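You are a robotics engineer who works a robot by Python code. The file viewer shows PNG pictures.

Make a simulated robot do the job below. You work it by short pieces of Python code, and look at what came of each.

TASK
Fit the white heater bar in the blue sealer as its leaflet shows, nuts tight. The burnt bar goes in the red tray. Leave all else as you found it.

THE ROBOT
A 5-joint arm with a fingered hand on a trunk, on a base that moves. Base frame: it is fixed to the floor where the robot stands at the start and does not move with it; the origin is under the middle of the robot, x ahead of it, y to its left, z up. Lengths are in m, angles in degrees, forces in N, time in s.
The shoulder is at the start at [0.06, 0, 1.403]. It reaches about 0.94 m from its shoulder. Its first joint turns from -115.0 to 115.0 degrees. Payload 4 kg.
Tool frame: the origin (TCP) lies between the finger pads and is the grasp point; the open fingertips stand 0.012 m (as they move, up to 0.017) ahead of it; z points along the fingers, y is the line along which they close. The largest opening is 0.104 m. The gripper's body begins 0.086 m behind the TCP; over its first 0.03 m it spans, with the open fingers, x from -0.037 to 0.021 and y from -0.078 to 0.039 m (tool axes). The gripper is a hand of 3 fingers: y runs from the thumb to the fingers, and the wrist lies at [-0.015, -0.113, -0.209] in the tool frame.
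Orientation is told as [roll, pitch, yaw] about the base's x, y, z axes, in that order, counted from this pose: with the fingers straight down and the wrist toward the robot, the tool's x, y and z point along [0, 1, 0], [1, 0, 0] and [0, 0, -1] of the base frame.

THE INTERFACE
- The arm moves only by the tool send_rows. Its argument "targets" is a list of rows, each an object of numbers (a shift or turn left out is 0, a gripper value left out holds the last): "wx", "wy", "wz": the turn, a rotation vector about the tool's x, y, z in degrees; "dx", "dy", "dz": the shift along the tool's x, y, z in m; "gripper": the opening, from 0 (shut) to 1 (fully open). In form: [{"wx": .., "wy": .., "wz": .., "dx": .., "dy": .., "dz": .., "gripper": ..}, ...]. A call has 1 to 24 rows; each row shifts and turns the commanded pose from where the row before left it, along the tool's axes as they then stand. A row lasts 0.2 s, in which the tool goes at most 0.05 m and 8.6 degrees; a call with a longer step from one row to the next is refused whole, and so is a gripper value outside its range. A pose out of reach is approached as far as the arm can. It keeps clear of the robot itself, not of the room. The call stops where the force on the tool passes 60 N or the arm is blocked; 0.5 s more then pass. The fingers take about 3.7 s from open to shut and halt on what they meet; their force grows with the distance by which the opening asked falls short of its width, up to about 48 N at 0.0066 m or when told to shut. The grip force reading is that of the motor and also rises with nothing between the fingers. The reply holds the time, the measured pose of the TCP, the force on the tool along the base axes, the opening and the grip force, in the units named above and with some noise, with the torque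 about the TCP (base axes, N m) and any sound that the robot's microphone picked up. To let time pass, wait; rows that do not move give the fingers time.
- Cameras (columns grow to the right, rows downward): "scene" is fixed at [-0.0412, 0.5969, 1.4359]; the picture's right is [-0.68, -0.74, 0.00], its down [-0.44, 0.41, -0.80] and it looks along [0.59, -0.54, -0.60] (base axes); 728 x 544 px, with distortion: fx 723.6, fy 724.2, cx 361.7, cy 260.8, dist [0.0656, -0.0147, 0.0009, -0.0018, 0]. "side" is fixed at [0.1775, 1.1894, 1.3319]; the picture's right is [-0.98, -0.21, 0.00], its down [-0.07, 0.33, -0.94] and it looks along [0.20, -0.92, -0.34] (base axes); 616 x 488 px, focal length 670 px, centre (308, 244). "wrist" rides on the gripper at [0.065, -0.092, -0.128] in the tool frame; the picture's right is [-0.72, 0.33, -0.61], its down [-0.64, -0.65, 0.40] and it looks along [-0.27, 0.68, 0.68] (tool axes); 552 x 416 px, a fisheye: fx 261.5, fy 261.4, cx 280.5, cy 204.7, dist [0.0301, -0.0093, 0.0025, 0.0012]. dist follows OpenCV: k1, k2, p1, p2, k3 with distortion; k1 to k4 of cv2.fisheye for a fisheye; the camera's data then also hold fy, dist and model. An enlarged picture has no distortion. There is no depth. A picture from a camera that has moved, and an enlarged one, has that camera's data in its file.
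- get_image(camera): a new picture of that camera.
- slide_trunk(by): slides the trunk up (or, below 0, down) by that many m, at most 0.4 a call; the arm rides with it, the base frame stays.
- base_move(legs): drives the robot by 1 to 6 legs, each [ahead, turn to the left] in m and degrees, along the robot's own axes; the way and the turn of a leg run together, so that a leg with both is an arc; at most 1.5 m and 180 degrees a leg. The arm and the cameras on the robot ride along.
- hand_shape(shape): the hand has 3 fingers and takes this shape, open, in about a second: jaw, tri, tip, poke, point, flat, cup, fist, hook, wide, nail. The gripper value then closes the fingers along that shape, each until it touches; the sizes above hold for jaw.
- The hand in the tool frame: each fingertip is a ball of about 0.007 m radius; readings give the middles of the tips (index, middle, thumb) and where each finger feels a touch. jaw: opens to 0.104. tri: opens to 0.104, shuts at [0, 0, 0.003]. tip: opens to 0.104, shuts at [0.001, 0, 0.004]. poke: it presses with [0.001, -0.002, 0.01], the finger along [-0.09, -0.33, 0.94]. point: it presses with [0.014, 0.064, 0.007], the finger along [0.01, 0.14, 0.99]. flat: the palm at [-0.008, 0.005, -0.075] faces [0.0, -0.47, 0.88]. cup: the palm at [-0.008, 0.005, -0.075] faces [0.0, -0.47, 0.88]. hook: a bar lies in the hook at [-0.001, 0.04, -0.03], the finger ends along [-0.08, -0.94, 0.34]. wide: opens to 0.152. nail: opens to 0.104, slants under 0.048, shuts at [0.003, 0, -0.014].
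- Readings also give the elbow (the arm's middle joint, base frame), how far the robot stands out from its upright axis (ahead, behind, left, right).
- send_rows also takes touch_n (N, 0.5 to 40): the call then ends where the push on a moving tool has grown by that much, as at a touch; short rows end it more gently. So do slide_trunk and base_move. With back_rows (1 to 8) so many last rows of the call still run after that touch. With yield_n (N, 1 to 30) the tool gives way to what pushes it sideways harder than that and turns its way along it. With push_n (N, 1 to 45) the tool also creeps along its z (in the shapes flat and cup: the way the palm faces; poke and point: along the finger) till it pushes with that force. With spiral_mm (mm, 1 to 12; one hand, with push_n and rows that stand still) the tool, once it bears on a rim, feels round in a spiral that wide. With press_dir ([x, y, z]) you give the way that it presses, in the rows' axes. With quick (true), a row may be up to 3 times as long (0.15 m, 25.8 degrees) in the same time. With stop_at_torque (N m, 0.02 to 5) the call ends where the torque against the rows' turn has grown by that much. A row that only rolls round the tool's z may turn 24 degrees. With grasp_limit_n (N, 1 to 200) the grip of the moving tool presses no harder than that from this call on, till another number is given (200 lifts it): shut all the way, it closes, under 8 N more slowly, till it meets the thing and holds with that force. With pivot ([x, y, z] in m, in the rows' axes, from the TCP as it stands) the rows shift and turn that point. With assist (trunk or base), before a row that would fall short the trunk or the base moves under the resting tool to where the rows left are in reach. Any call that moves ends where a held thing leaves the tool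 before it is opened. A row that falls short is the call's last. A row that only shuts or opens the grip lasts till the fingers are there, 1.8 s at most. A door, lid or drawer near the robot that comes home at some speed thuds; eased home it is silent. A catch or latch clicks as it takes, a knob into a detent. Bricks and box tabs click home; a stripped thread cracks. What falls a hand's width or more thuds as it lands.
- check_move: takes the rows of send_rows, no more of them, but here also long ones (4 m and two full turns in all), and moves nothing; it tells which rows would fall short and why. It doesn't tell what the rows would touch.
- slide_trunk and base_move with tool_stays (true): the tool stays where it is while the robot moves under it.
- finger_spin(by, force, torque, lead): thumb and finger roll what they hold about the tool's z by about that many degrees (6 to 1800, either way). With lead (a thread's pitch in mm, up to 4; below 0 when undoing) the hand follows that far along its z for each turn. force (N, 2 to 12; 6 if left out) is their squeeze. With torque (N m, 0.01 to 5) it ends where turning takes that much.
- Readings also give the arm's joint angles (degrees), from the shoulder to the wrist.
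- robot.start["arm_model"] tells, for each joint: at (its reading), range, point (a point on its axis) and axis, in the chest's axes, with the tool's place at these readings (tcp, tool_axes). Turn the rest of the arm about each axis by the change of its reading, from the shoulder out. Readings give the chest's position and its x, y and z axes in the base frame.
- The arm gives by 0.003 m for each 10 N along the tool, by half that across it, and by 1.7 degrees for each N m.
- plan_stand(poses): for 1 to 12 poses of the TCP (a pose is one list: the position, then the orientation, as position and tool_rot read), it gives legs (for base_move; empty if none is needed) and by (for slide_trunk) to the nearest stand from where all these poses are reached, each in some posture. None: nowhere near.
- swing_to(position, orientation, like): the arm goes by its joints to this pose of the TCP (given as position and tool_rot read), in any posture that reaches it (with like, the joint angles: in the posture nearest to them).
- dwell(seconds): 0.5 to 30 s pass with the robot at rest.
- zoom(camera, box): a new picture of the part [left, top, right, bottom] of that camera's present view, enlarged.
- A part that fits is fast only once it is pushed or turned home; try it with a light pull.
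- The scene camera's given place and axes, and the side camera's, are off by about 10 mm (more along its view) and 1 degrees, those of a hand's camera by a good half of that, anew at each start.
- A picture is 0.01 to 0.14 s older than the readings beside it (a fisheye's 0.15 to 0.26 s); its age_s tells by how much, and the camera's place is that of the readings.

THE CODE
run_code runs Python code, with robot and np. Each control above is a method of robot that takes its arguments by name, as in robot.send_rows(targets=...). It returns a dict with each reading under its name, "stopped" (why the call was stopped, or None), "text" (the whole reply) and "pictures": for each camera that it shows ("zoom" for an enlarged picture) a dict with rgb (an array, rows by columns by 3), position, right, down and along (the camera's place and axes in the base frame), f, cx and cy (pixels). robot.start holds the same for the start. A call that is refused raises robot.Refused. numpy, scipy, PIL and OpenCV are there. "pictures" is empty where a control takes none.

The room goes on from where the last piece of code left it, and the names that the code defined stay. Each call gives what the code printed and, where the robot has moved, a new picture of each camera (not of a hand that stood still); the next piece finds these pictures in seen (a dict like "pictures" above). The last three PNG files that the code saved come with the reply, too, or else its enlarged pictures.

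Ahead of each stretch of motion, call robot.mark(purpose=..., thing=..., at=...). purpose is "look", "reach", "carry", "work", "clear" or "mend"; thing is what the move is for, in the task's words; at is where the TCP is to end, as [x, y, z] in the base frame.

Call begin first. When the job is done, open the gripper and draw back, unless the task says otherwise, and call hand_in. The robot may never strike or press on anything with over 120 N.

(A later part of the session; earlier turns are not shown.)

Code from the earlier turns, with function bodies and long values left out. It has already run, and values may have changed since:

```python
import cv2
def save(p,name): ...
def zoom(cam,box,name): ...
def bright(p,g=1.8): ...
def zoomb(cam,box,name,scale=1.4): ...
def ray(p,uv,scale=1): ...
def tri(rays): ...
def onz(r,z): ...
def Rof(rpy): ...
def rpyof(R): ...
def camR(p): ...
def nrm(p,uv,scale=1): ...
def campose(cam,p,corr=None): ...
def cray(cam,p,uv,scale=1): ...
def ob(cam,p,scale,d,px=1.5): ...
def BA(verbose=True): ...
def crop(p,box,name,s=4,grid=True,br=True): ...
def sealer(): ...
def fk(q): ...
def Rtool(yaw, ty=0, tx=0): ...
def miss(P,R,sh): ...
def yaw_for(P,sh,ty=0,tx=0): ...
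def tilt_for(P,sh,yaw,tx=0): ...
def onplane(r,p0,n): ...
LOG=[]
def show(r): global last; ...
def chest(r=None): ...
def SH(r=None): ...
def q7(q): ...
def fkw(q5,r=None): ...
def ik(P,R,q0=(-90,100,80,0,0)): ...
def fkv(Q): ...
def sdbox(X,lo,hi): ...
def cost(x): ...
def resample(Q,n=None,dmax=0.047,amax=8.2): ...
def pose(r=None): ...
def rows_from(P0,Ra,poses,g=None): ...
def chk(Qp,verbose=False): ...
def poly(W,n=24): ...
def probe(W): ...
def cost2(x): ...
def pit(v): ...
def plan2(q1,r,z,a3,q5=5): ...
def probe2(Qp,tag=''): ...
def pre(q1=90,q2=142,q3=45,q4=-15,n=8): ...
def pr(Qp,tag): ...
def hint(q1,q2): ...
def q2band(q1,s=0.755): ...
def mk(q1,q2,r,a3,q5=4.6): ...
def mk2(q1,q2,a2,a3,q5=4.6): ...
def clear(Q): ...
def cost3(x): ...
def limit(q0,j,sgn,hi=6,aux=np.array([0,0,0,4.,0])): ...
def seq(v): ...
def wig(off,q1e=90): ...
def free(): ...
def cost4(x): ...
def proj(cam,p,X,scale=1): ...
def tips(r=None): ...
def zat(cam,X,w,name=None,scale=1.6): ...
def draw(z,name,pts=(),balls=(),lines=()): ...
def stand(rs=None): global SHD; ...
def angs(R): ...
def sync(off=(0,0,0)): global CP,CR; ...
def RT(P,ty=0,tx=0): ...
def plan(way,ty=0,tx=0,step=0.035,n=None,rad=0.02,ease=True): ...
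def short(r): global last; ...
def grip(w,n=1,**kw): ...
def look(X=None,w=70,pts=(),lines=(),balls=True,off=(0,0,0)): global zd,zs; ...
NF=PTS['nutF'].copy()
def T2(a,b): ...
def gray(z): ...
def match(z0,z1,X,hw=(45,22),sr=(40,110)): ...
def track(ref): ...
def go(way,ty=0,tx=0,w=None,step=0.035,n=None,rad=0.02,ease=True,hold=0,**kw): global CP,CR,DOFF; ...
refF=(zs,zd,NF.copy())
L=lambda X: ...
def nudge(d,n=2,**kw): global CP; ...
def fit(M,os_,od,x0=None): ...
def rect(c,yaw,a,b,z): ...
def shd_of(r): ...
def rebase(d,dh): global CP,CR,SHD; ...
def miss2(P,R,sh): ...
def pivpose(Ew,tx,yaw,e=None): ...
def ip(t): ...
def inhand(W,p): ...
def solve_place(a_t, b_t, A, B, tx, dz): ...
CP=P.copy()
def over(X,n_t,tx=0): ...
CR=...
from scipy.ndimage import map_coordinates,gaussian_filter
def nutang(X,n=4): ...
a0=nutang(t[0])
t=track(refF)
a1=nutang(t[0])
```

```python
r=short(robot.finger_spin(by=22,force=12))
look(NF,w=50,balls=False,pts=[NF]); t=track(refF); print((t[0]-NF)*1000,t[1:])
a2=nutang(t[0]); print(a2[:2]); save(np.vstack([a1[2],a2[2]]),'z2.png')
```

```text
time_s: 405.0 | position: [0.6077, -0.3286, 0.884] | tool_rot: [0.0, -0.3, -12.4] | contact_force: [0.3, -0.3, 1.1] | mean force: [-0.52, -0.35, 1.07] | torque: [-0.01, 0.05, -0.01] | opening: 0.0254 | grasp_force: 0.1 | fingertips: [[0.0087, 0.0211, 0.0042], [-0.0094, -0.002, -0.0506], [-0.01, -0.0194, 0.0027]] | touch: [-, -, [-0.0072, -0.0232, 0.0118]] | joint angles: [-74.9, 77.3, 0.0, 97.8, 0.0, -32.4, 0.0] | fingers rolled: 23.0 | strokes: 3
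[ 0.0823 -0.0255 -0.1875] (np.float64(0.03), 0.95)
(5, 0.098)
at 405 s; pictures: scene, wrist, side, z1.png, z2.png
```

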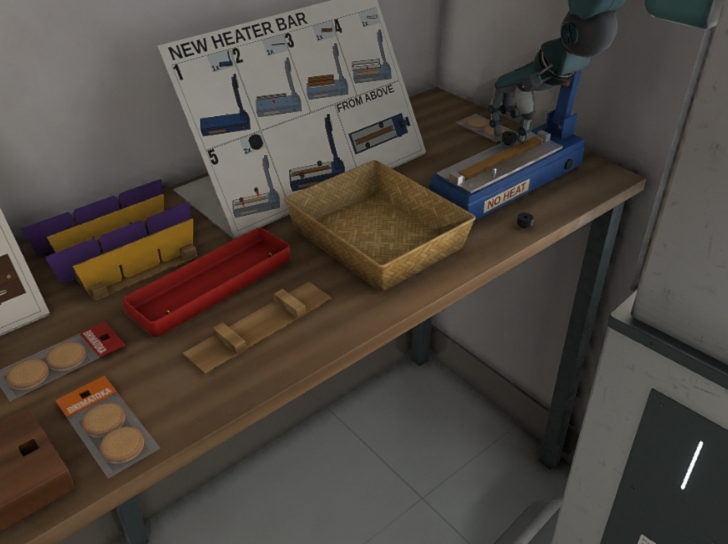

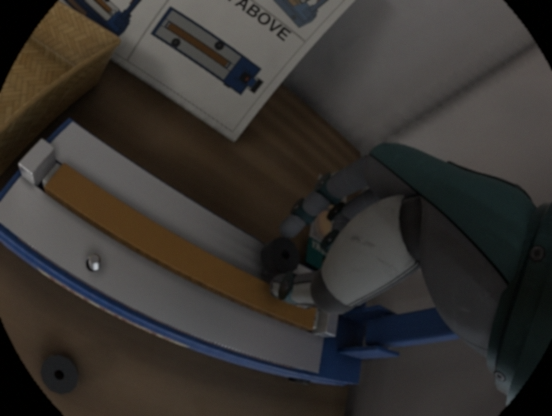

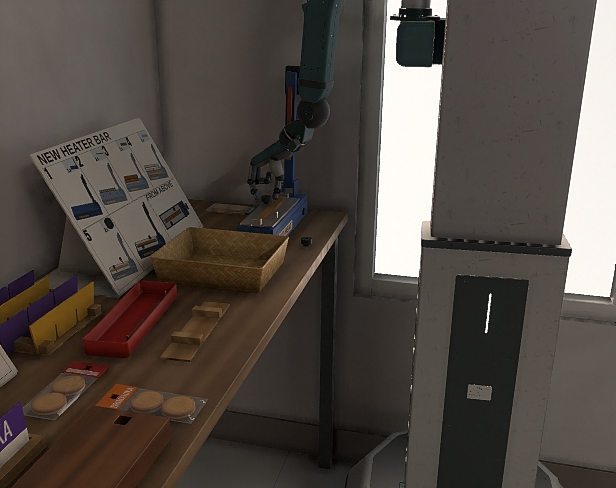

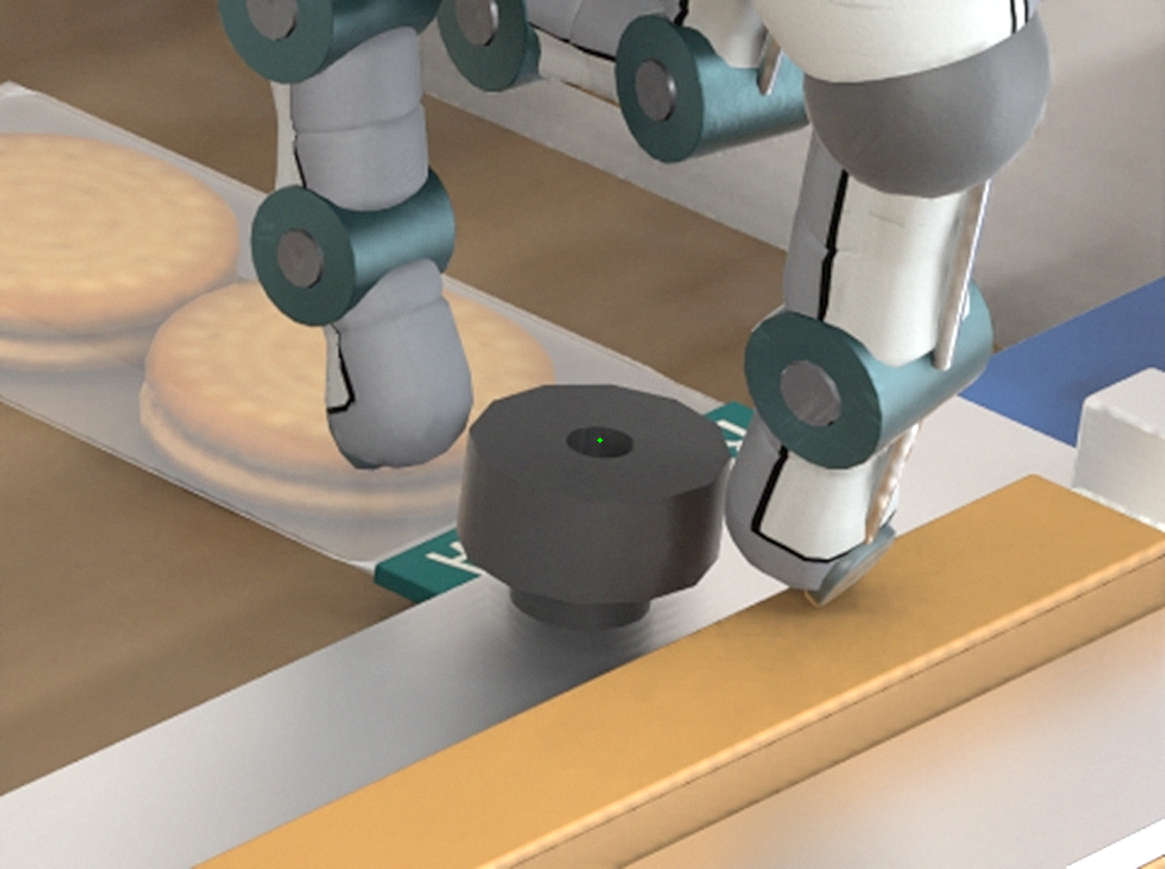

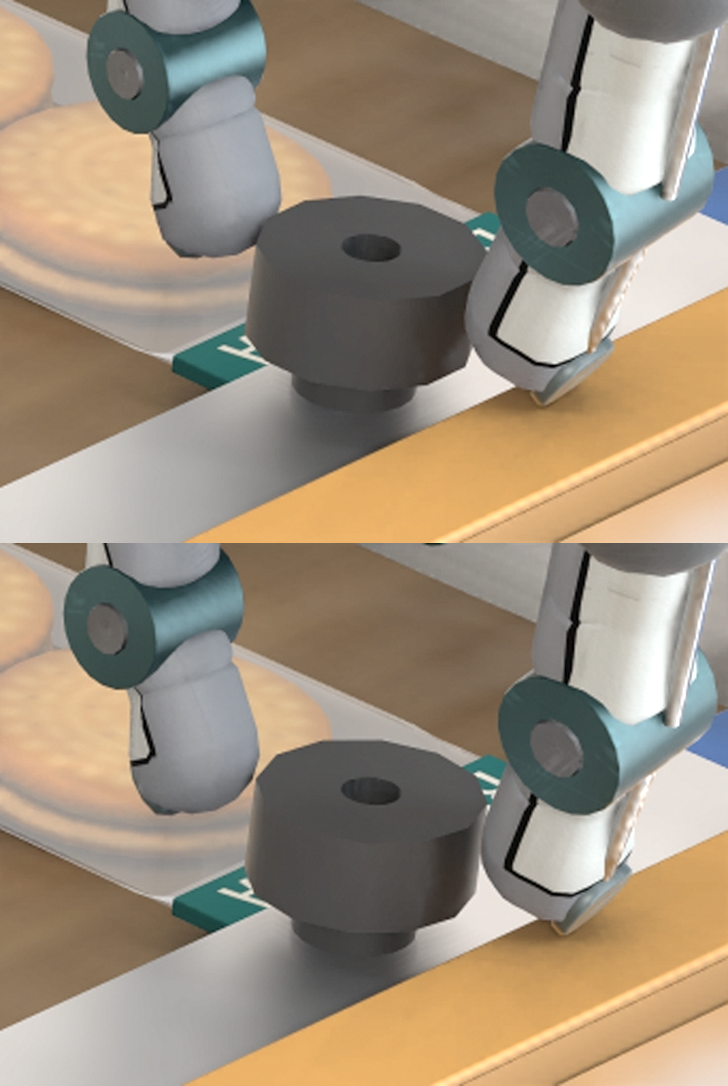

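```python
for r_ in LOG:
    if 'fingers rolled' in r_: print(r_['time_s'],r_['position'],r_['fingers rolled'],r_.get('strokes'),r_['stopped'],[l for l in r_['text'].split('\n')][-2:])
z0=refF[0]; X0=refF[2]; print(X0,NF)
def crop(z,X,w=130,h=110,s=3):
    u,v=proj(z['cam'],z,X,1)[0]; im=bright(z); M=np.array([[s,0,-(u-w)*s],[0,s,-(v-h*0.6)*s]]); return cv2.warpAffine(im,M,(2*w*s,2*h*s),flags=cv2.INTER_CUBIC)
save(np.vstack([np.hstack([crop(refF[0],NF),crop(zs,NF)]),np.hstack([crop(refF[1],NF),crop(zd,NF)])]),'cmp.png')
```

```text
31.3 [0.5582, -0.2285, 0.8832] 0.0 0 the wrist has no room to roll ['strokes: 0', 'stopped: the wrist has no room to roll']
40.2 [0.5581, -0.2274, 0.8828] -99.0 4 None ['fingers rolled: -99.0', 'strokes: 4']
62.7 [0.5582, -0.2273, 0.8829] -299.0 10 None ['fingers rolled: -299.0', 'strokes: 10']
133.5 [0.6097, -0.3287, 0.8829] -99.0 4 None ['fingers rolled: -99.0', 'strokes: 4']
361.4 [0.6075, -0.3287, 0.8843] 358.0 10 None ['fingers rolled: 358.0', 'strokes: 10']
386.6 [0.6078, -0.3287, 0.884] 421.0 11 None ['fingers rolled: 421.0', 'strokes: 11']
395.9 [0.6078, -0.3287, 0.8838] 47.0 3 None ['fingers rolled: 47.0', 'strokes: 3']
405.0 [0.6077, -0.3286, 0.884] 23.0 3 None ['fingers rolled: 23.0', 'strokes: 3']
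[ 0.6101 -0.3273  0.8798] [ 0.6101 -0.3273  0.8798]
at 405 s; pictures: cmp.png
```

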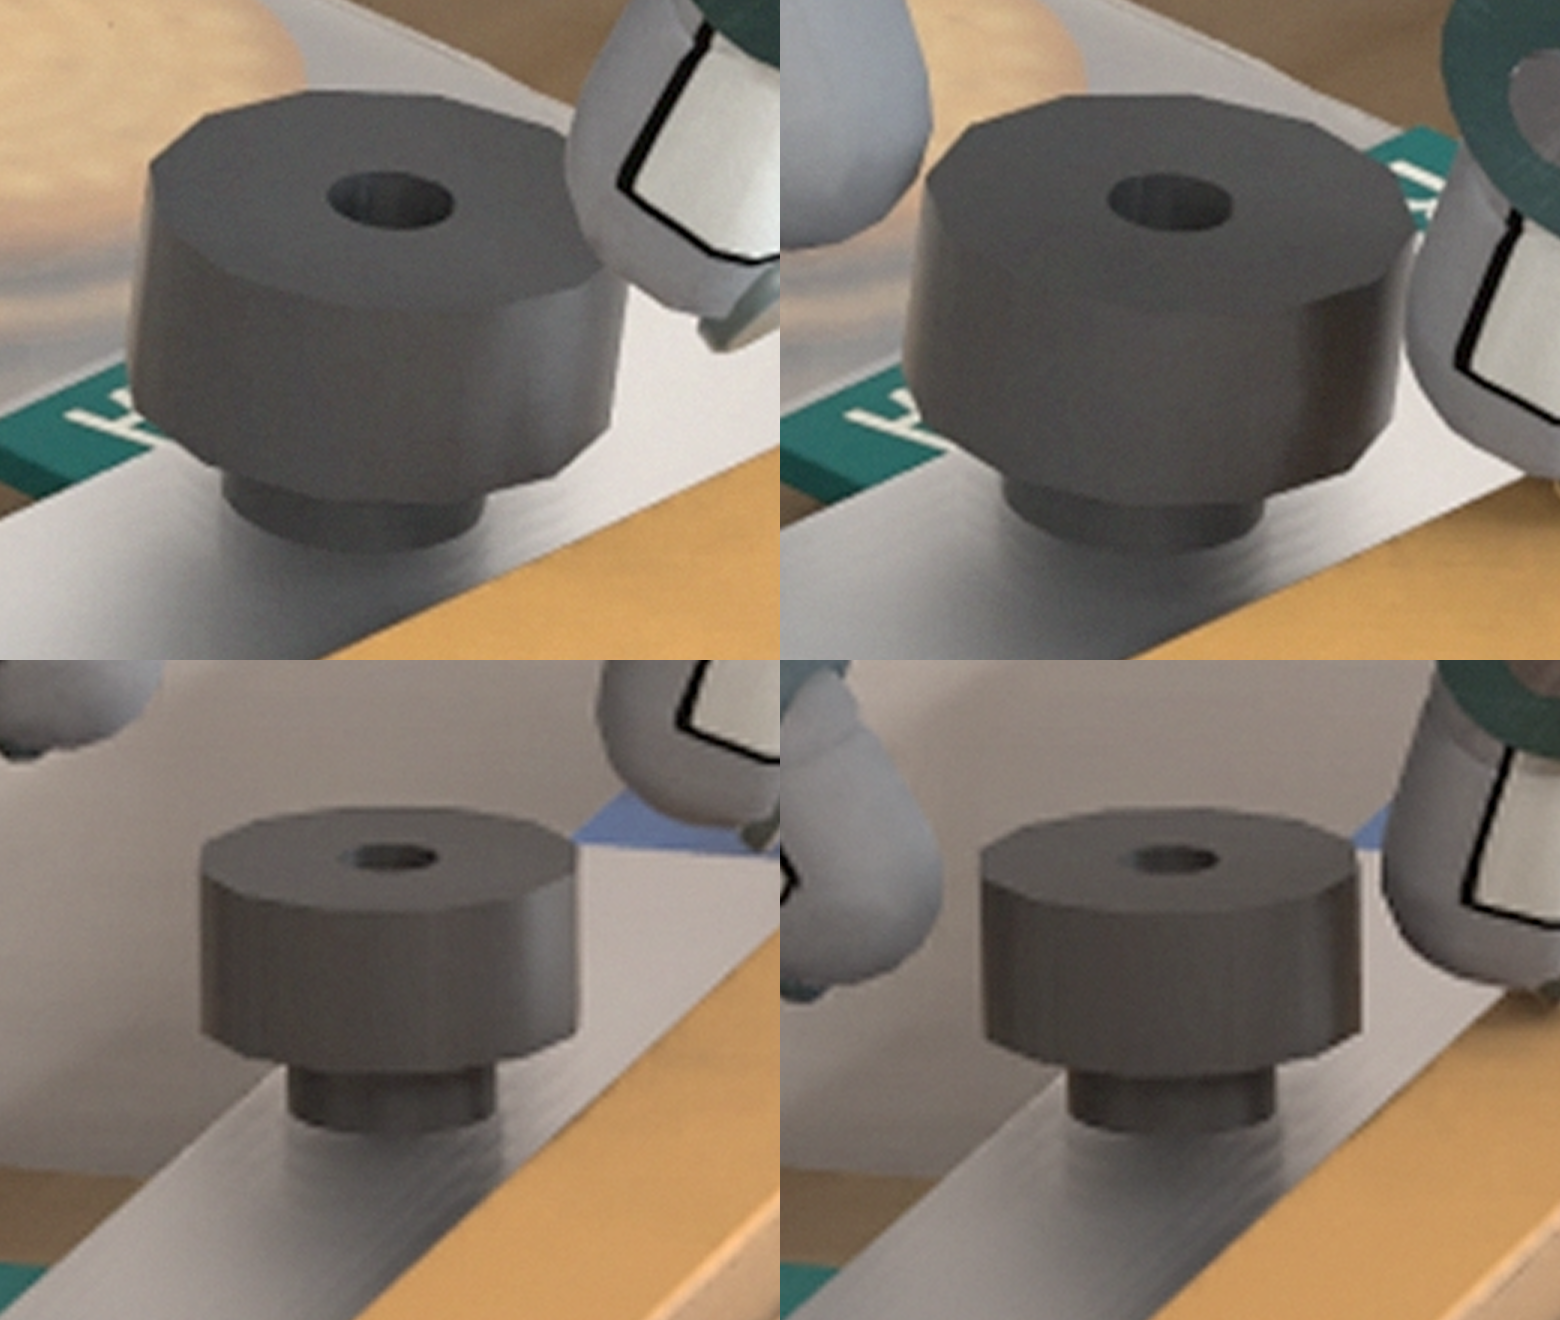

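```python
pc=np.array([0,0,0.0035])
def twistposes(C,ty0,ty1,tx0,tx1,n,dz=0):
    out=[]
    for u in np.linspace(0,1,n+1)[1:]:
        ty=ty0+(ty1-ty0)*u; tx=tx0+(tx1-tx0)*u; P=CP.copy()
        for _ in range(3): P=C+[0,0,dz*u]-RT(P,ty,tx)@pc
        out.append((P,RT(P,ty,tx)))
    return out
def runposes(PS,g=None,**kw):
    global CP,CR
    r=short(robot.send_rows(targets=rows_from(CP,CR,PS,None if g is None else g/0.104),**kw))
    if not r['stopped']: CP,CR=PS[-1]
    return r
CN=CP+CR@pc
robot.mark(purpose='work',thing='nut',at=CP.tolist())
r=runposes(twistposes(CN,0,7,0,-3,3,dz=-0.0008),g=0.03); CN[2]-=0.0008
DOFF=pose()[0]-CP
r=grip(0.0,grasp_limit_n=25)
look(NF,w=50,balls=False,pts=[NF]); print(nutang(t[0])[:2])
```

```text
time_s: 406.1 | position: [0.6093, -0.3303, 0.8817] | tool_rot: [-7.0, 2.4, -1.7] | contact_force: [-0.4, 0.2, 0.2] | torque: [-0.03, 0.02, -0.02] | opening: 0.0315 | grasp_force: 0.2 | fingertips: [[0.0009, 0.022, 0.0041], [-0.009, -0.0039, -0.0464], [0.0003, -0.0236, 0.0035]] | joint angles: [-75.8, 76.8, 0.0, 96.6, 0.0, -28.7, -12.3]
time_s: 407.4 | position: [0.6084, -0.3315, 0.882] | tool_rot: [-6.9, 2.3, -2.1] | contact_force: [0.2, -0.6, 0.1] | mean force: [0.31, -0.69, 0.3] | torque: [0.01, -0.05, -0.11] | opening: 0.0207 | grasp_force: 25.1 | fingertips: [[0.0019, 0.0164, 0.0041], [-0.0076, -0.004, -0.053], [0.0017, -0.0168, 0.0016]] | touch: [[0.0029, 0.0124, 0.0038], -, [0.0017, -0.0129, 0.003]] | joint angles: [-75.7, 76.9, 0.0, 96.6, 0.0, -28.8, -12.1]
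(6, 0.092)
at 407 s; pictures: scene, wrist, side, z1.png, z2.png
```

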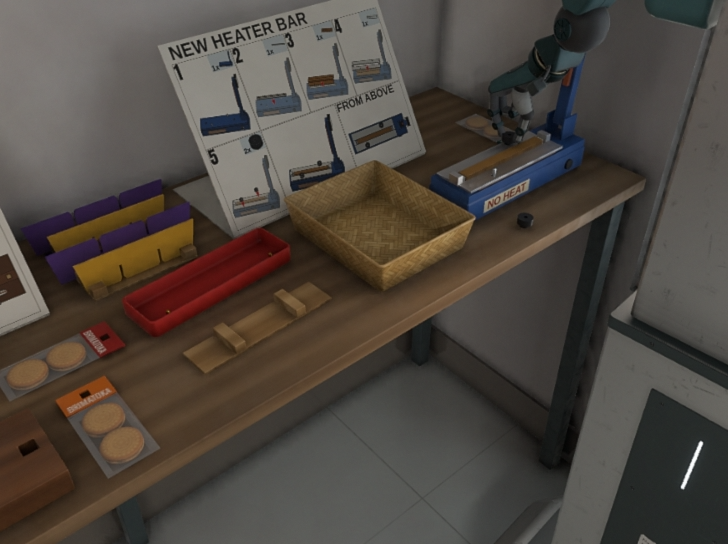

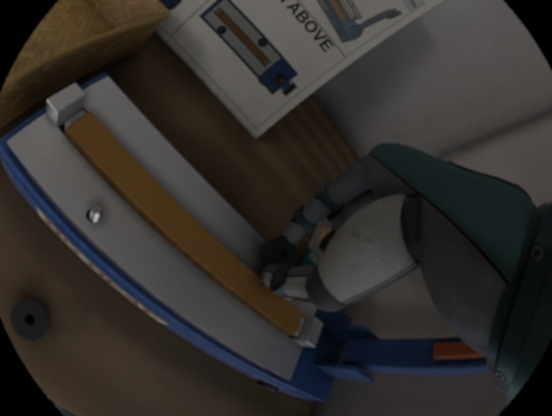

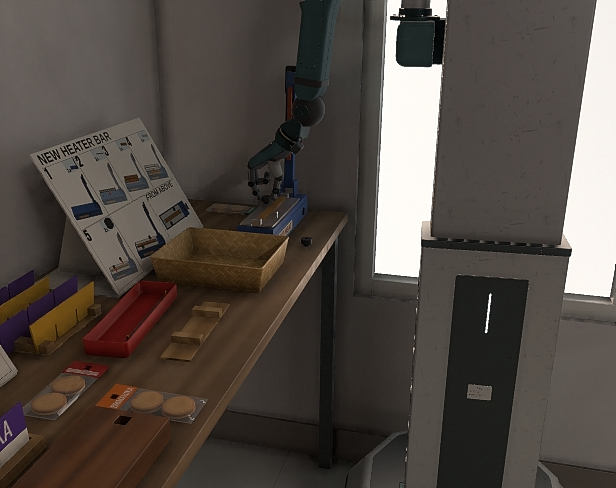

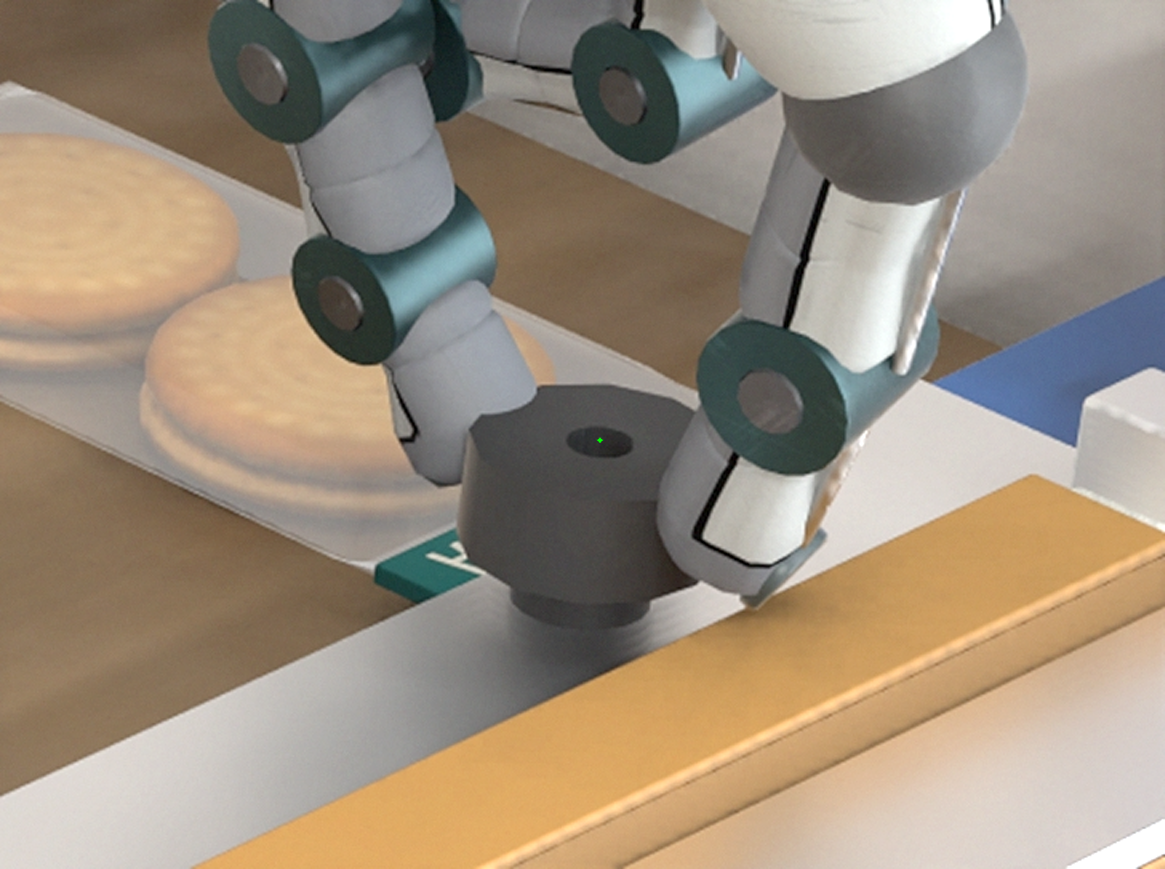

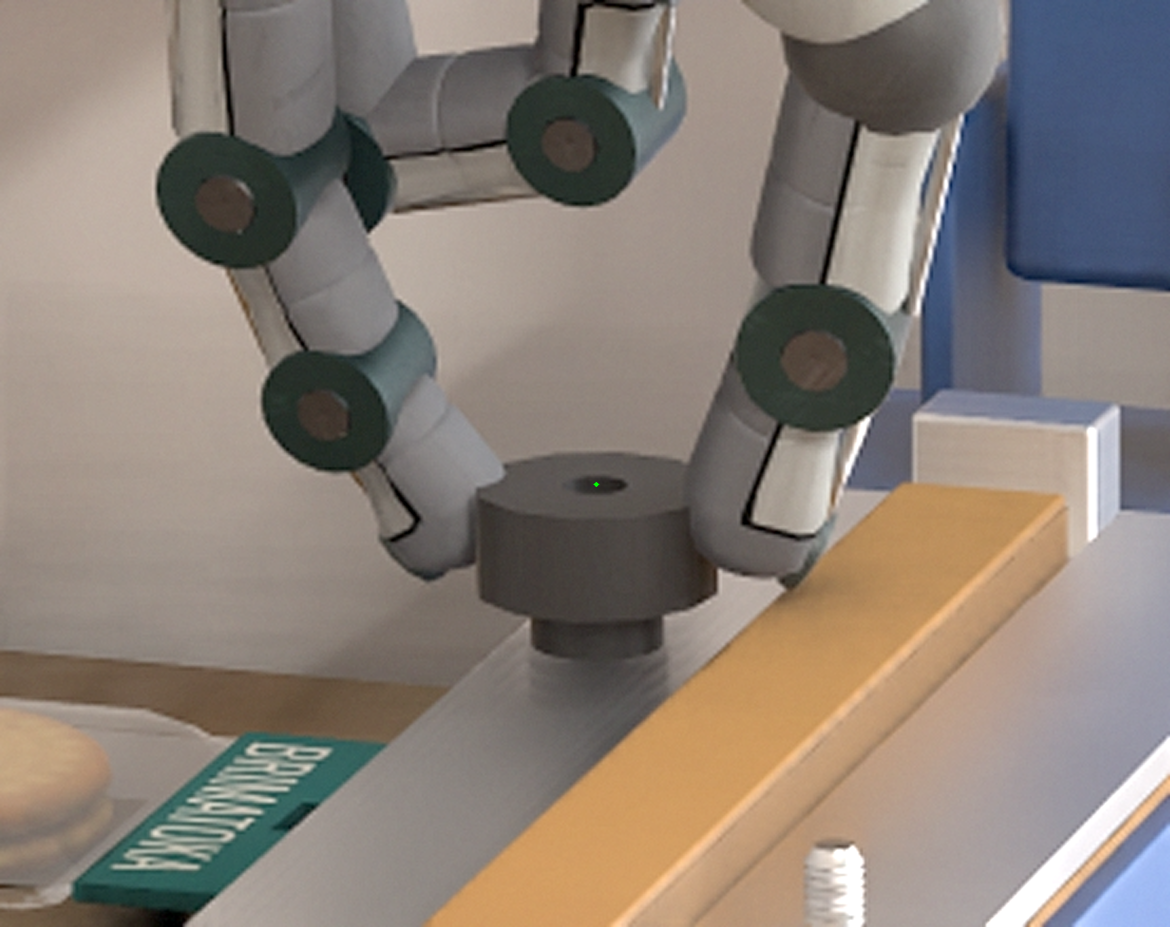

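```python
PS=twistposes(CN,7,-7,-3,-3,10)
r=runposes(PS,stop_at_torque=0.3)
print(angs(pose()[1]))
look(NF,w=50,balls=False,pts=[NF]); t=track(refF); print((t[0]-NF)*1000,t[1:]); print(nutang(t[0])[:2])
```

```text
time_s: 409.9 | position: [0.6083, -0.33, 0.8813] | tool_rot: [7.0, 2.2, -22.9] | contact_force: [1.2, -2.6, 0.7] | torque: [-0.05, -0.04, 0.09] | opening: 0.02 | grasp_force: 24.7 | fingertips: [[0.0033, 0.0167, 0.0041], [-0.0078, -0.004, -0.0597], [-0.002, -0.0173, 0.0017]] | touch: [[0.0023, 0.012, 0.0038], -, [-0.0011, -0.0119, 0.0017]] | joint angles: [-74.1, 77.4, 0.0, 97.1, 0.0, -30.0, 12.2]
(np.float64(-23.170057662342217), np.float64(-6.994814618385018), np.float64(-2.2165051986054727))
[-0.0686  0.4324 -0.0069] (np.float64(0.11), 0.77)
(2, 0.066)
at 410 s; pictures: scene, wrist, side, z1.png, z2.png
```

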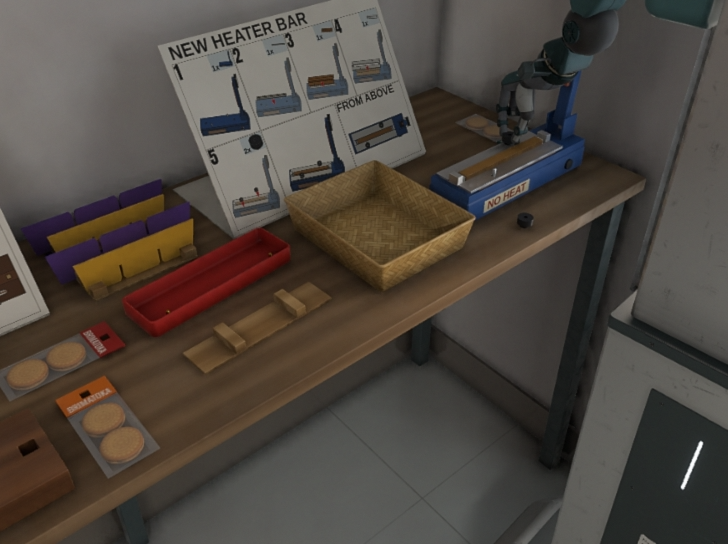

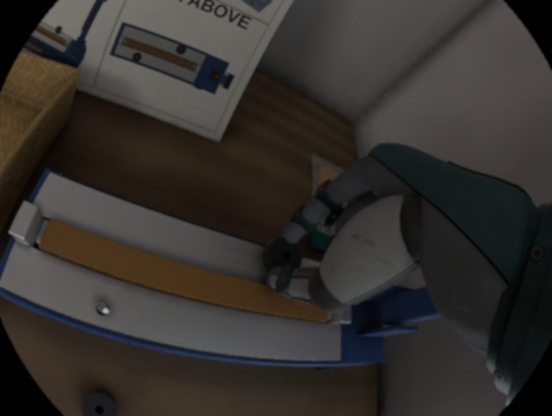

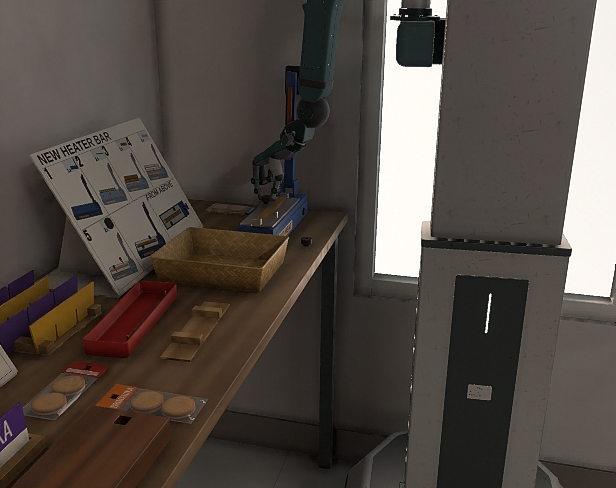

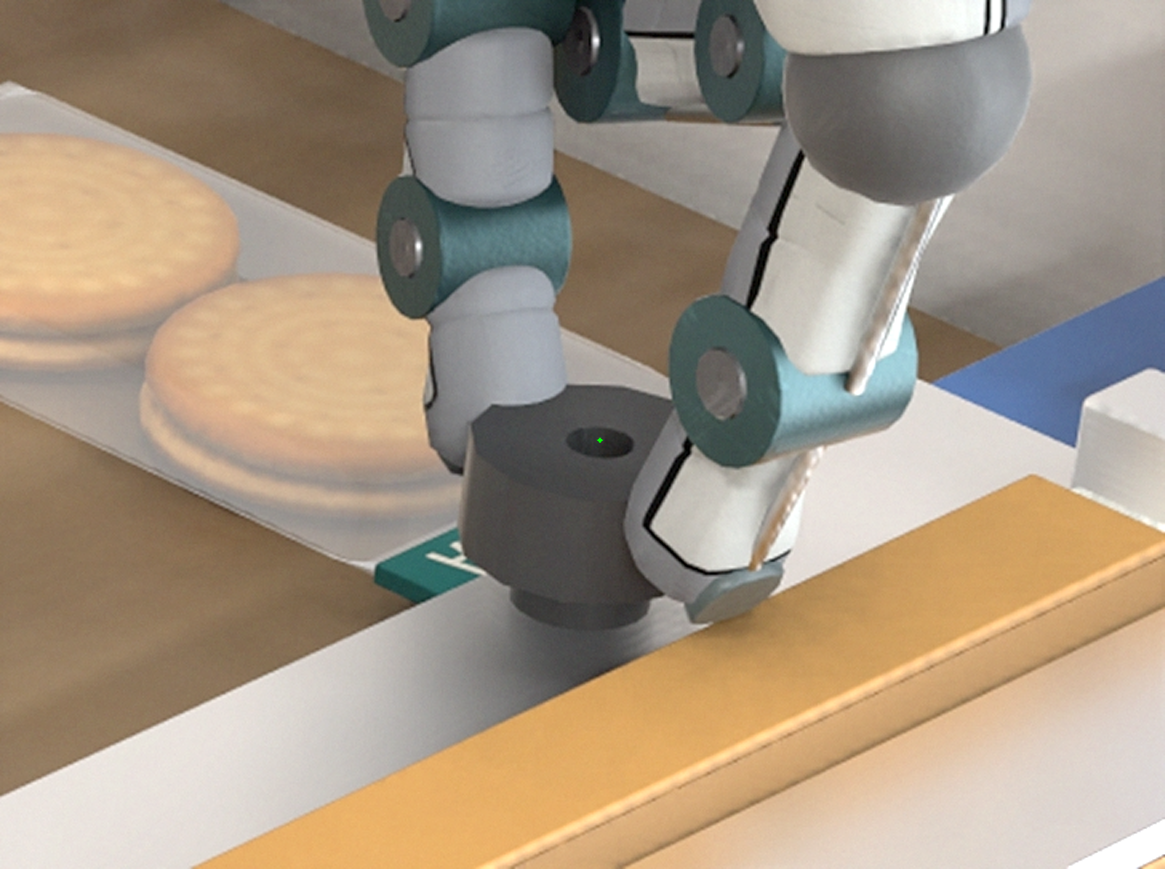

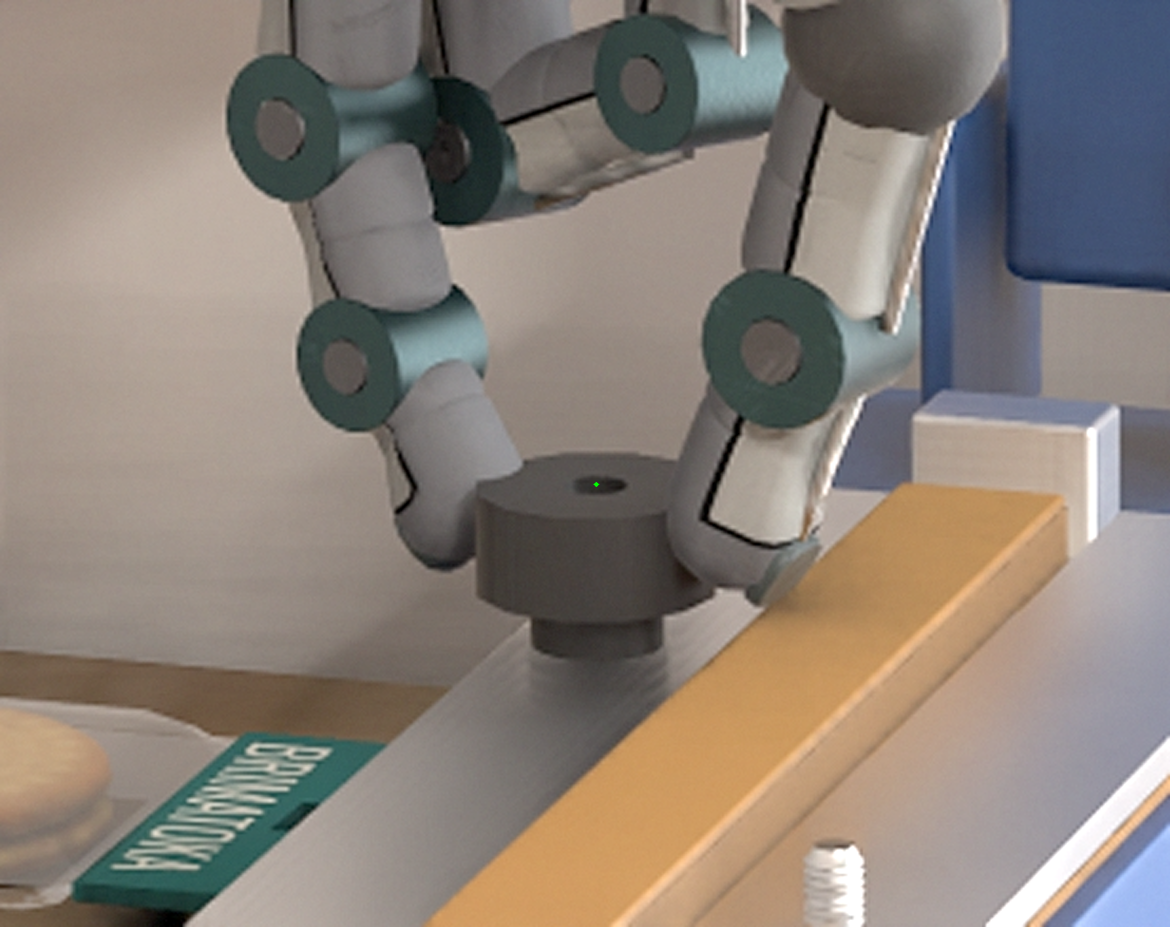

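```python
def tq(n=4):
    v=[]
    for _ in range(n):
        q=robot.send_rows(targets=[{}]); v.append(q['torque'][2]-np.cross(CN-CP,q['contact_force'])[2])
    return round(float(np.mean(v)),3)
NFS=NF+[0.0001,-0.0001,-0.0002]
print('torque',tq(),'facet',nutang(NFS)[:2])
r=runposes(twistposes(CN,-7,-14,-3,-3,5),stop_at_torque=0.2)
print(angs(pose()[1])); print('torque',tq(),'facet',nutang(NFS)[:2])
look(NF+[-0.03,-0.03,0.07],w=150,balls=False)
```

```text
torque 0.115 facet (20, 0.03)
time_s: 413.5 | position: [0.6081, -0.3301, 0.8812] | tool_rot: [14.0, 2.2, -32.6] | contact_force: [2.0, 0.2, 2.1] | torque: [-0.06, -0.03, 0.16] | opening: 0.0184 | grasp_force: 25.1 | fingertips: [[0.0009, 0.0168, 0.0043], [-0.0078, -0.004, -0.0597], [0.002, -0.0172, 0.0023]] | touch: [[0.0008, 0.0126, 0.0042], -, [0.0017, -0.0137, 0.0016]] | joint angles: [-73.4, 78.1, 0.0, 98.2, 0.0, -33.5, 23.7]
(np.float64(-33.148370086431996), np.float64(-13.989470676094463), np.float64(-2.2672807397023567))
torque 0.149 facet (8, 0.049)
at 415 s; pictures: scene, wrist, side, z1.png, z2.png
```

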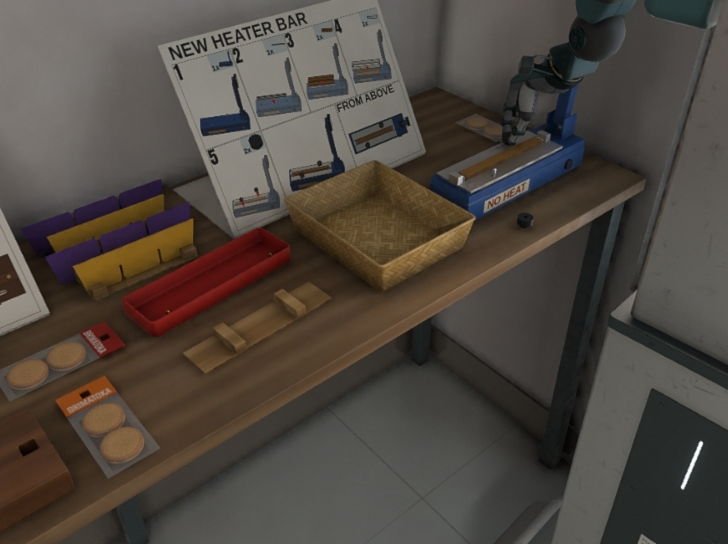

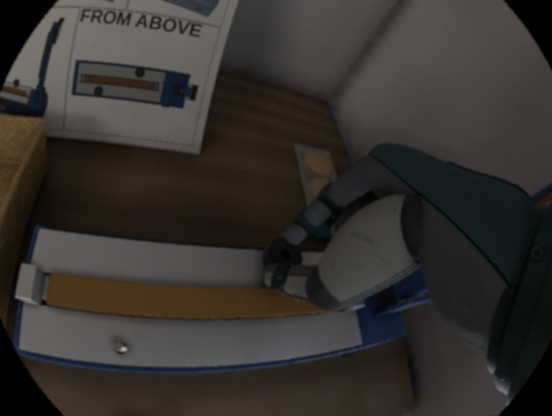

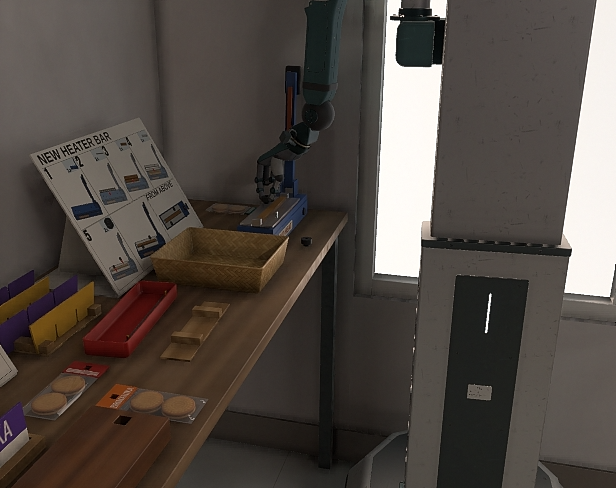

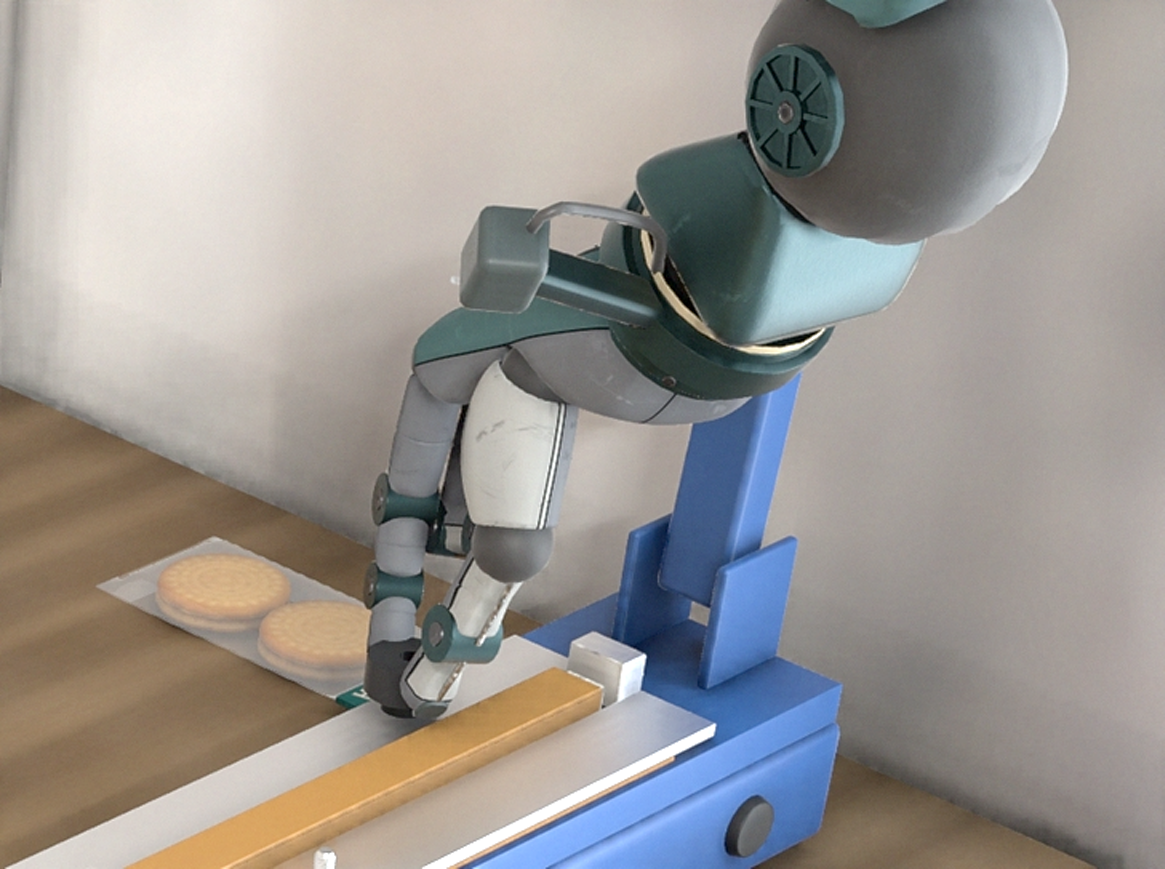

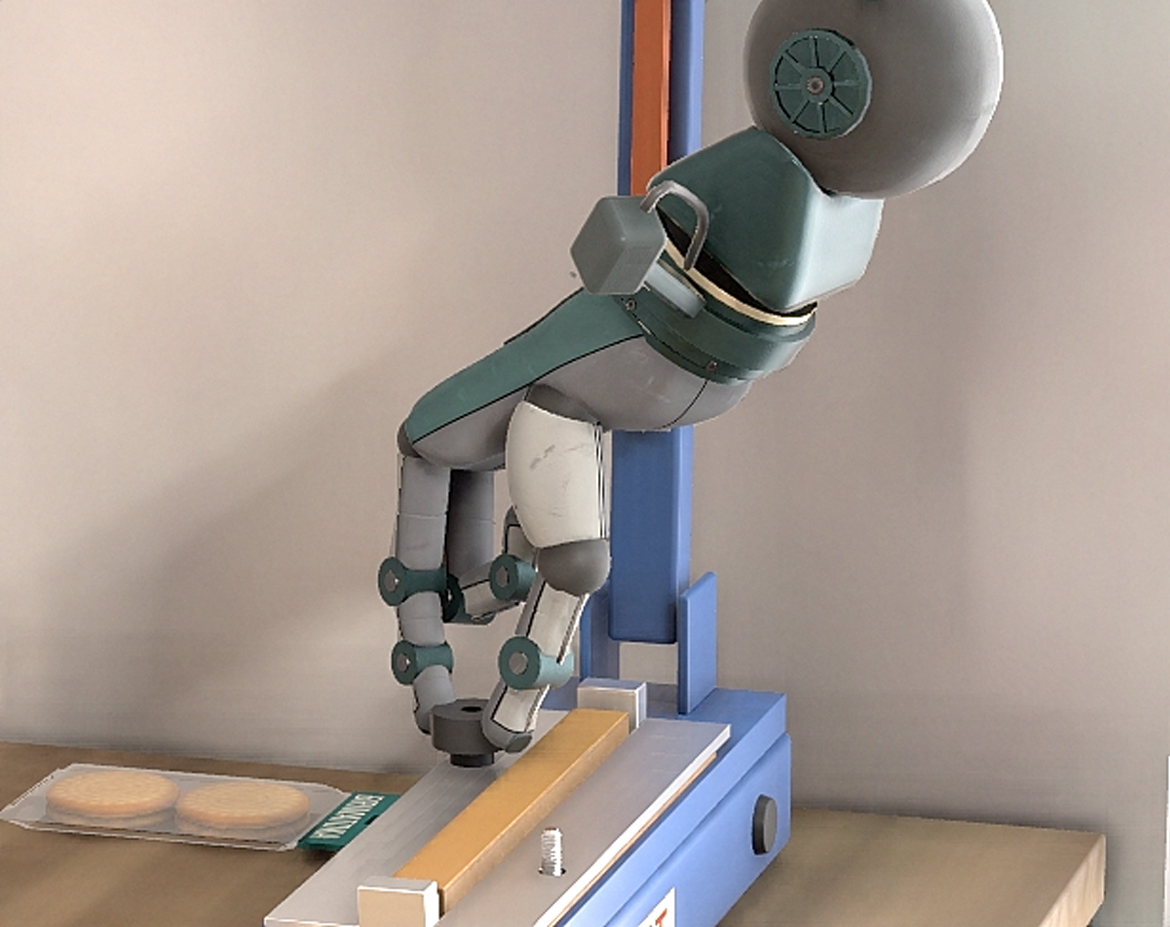

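```python
r=grip(0.032)
look(NF,w=50,balls=False,pts=[NF]); t=track(refF); print((t[0]-NF)*1000,t[1:]); print(nutang(NFS)[:2])
save(np.vstack([np.hstack([crop(refF[0],NF),crop(zs,NF)]),np.hstack([crop(refF[1],NF),crop(zd,NF)])]),'cmp.png')
```

```text
time_s: 416.1 | position: [0.6084, -0.3303, 0.8812] | tool_rot: [14.1, 2.6, -32.9] | contact_force: [-0.1, 0.3, 1.9] | mean force: [1.24, 0.4, 0.94] | torque: [0.01, 0.02, -0.05] | opening: 0.0346 | grasp_force: 0.0 | fingertips: [[0.0006, 0.0229, 0.0043], [-0.0081, -0.0046, -0.0483], [-0.0002, -0.0263, 0.0025]] | touch: [-, -, [-0.0062, -0.0278, 0.0108]] | joint angles: [-73.3, 78.0, 0.0, 98.3, 0.0, -33.1, 23.9]
[ 0.1755 -0.3467 -0.3257] (np.float64(0.01), 0.98)
(15, 0.072)
at 416 s; pictures: scene, wrist, side, z1.png, z2.png, cmp.png
```

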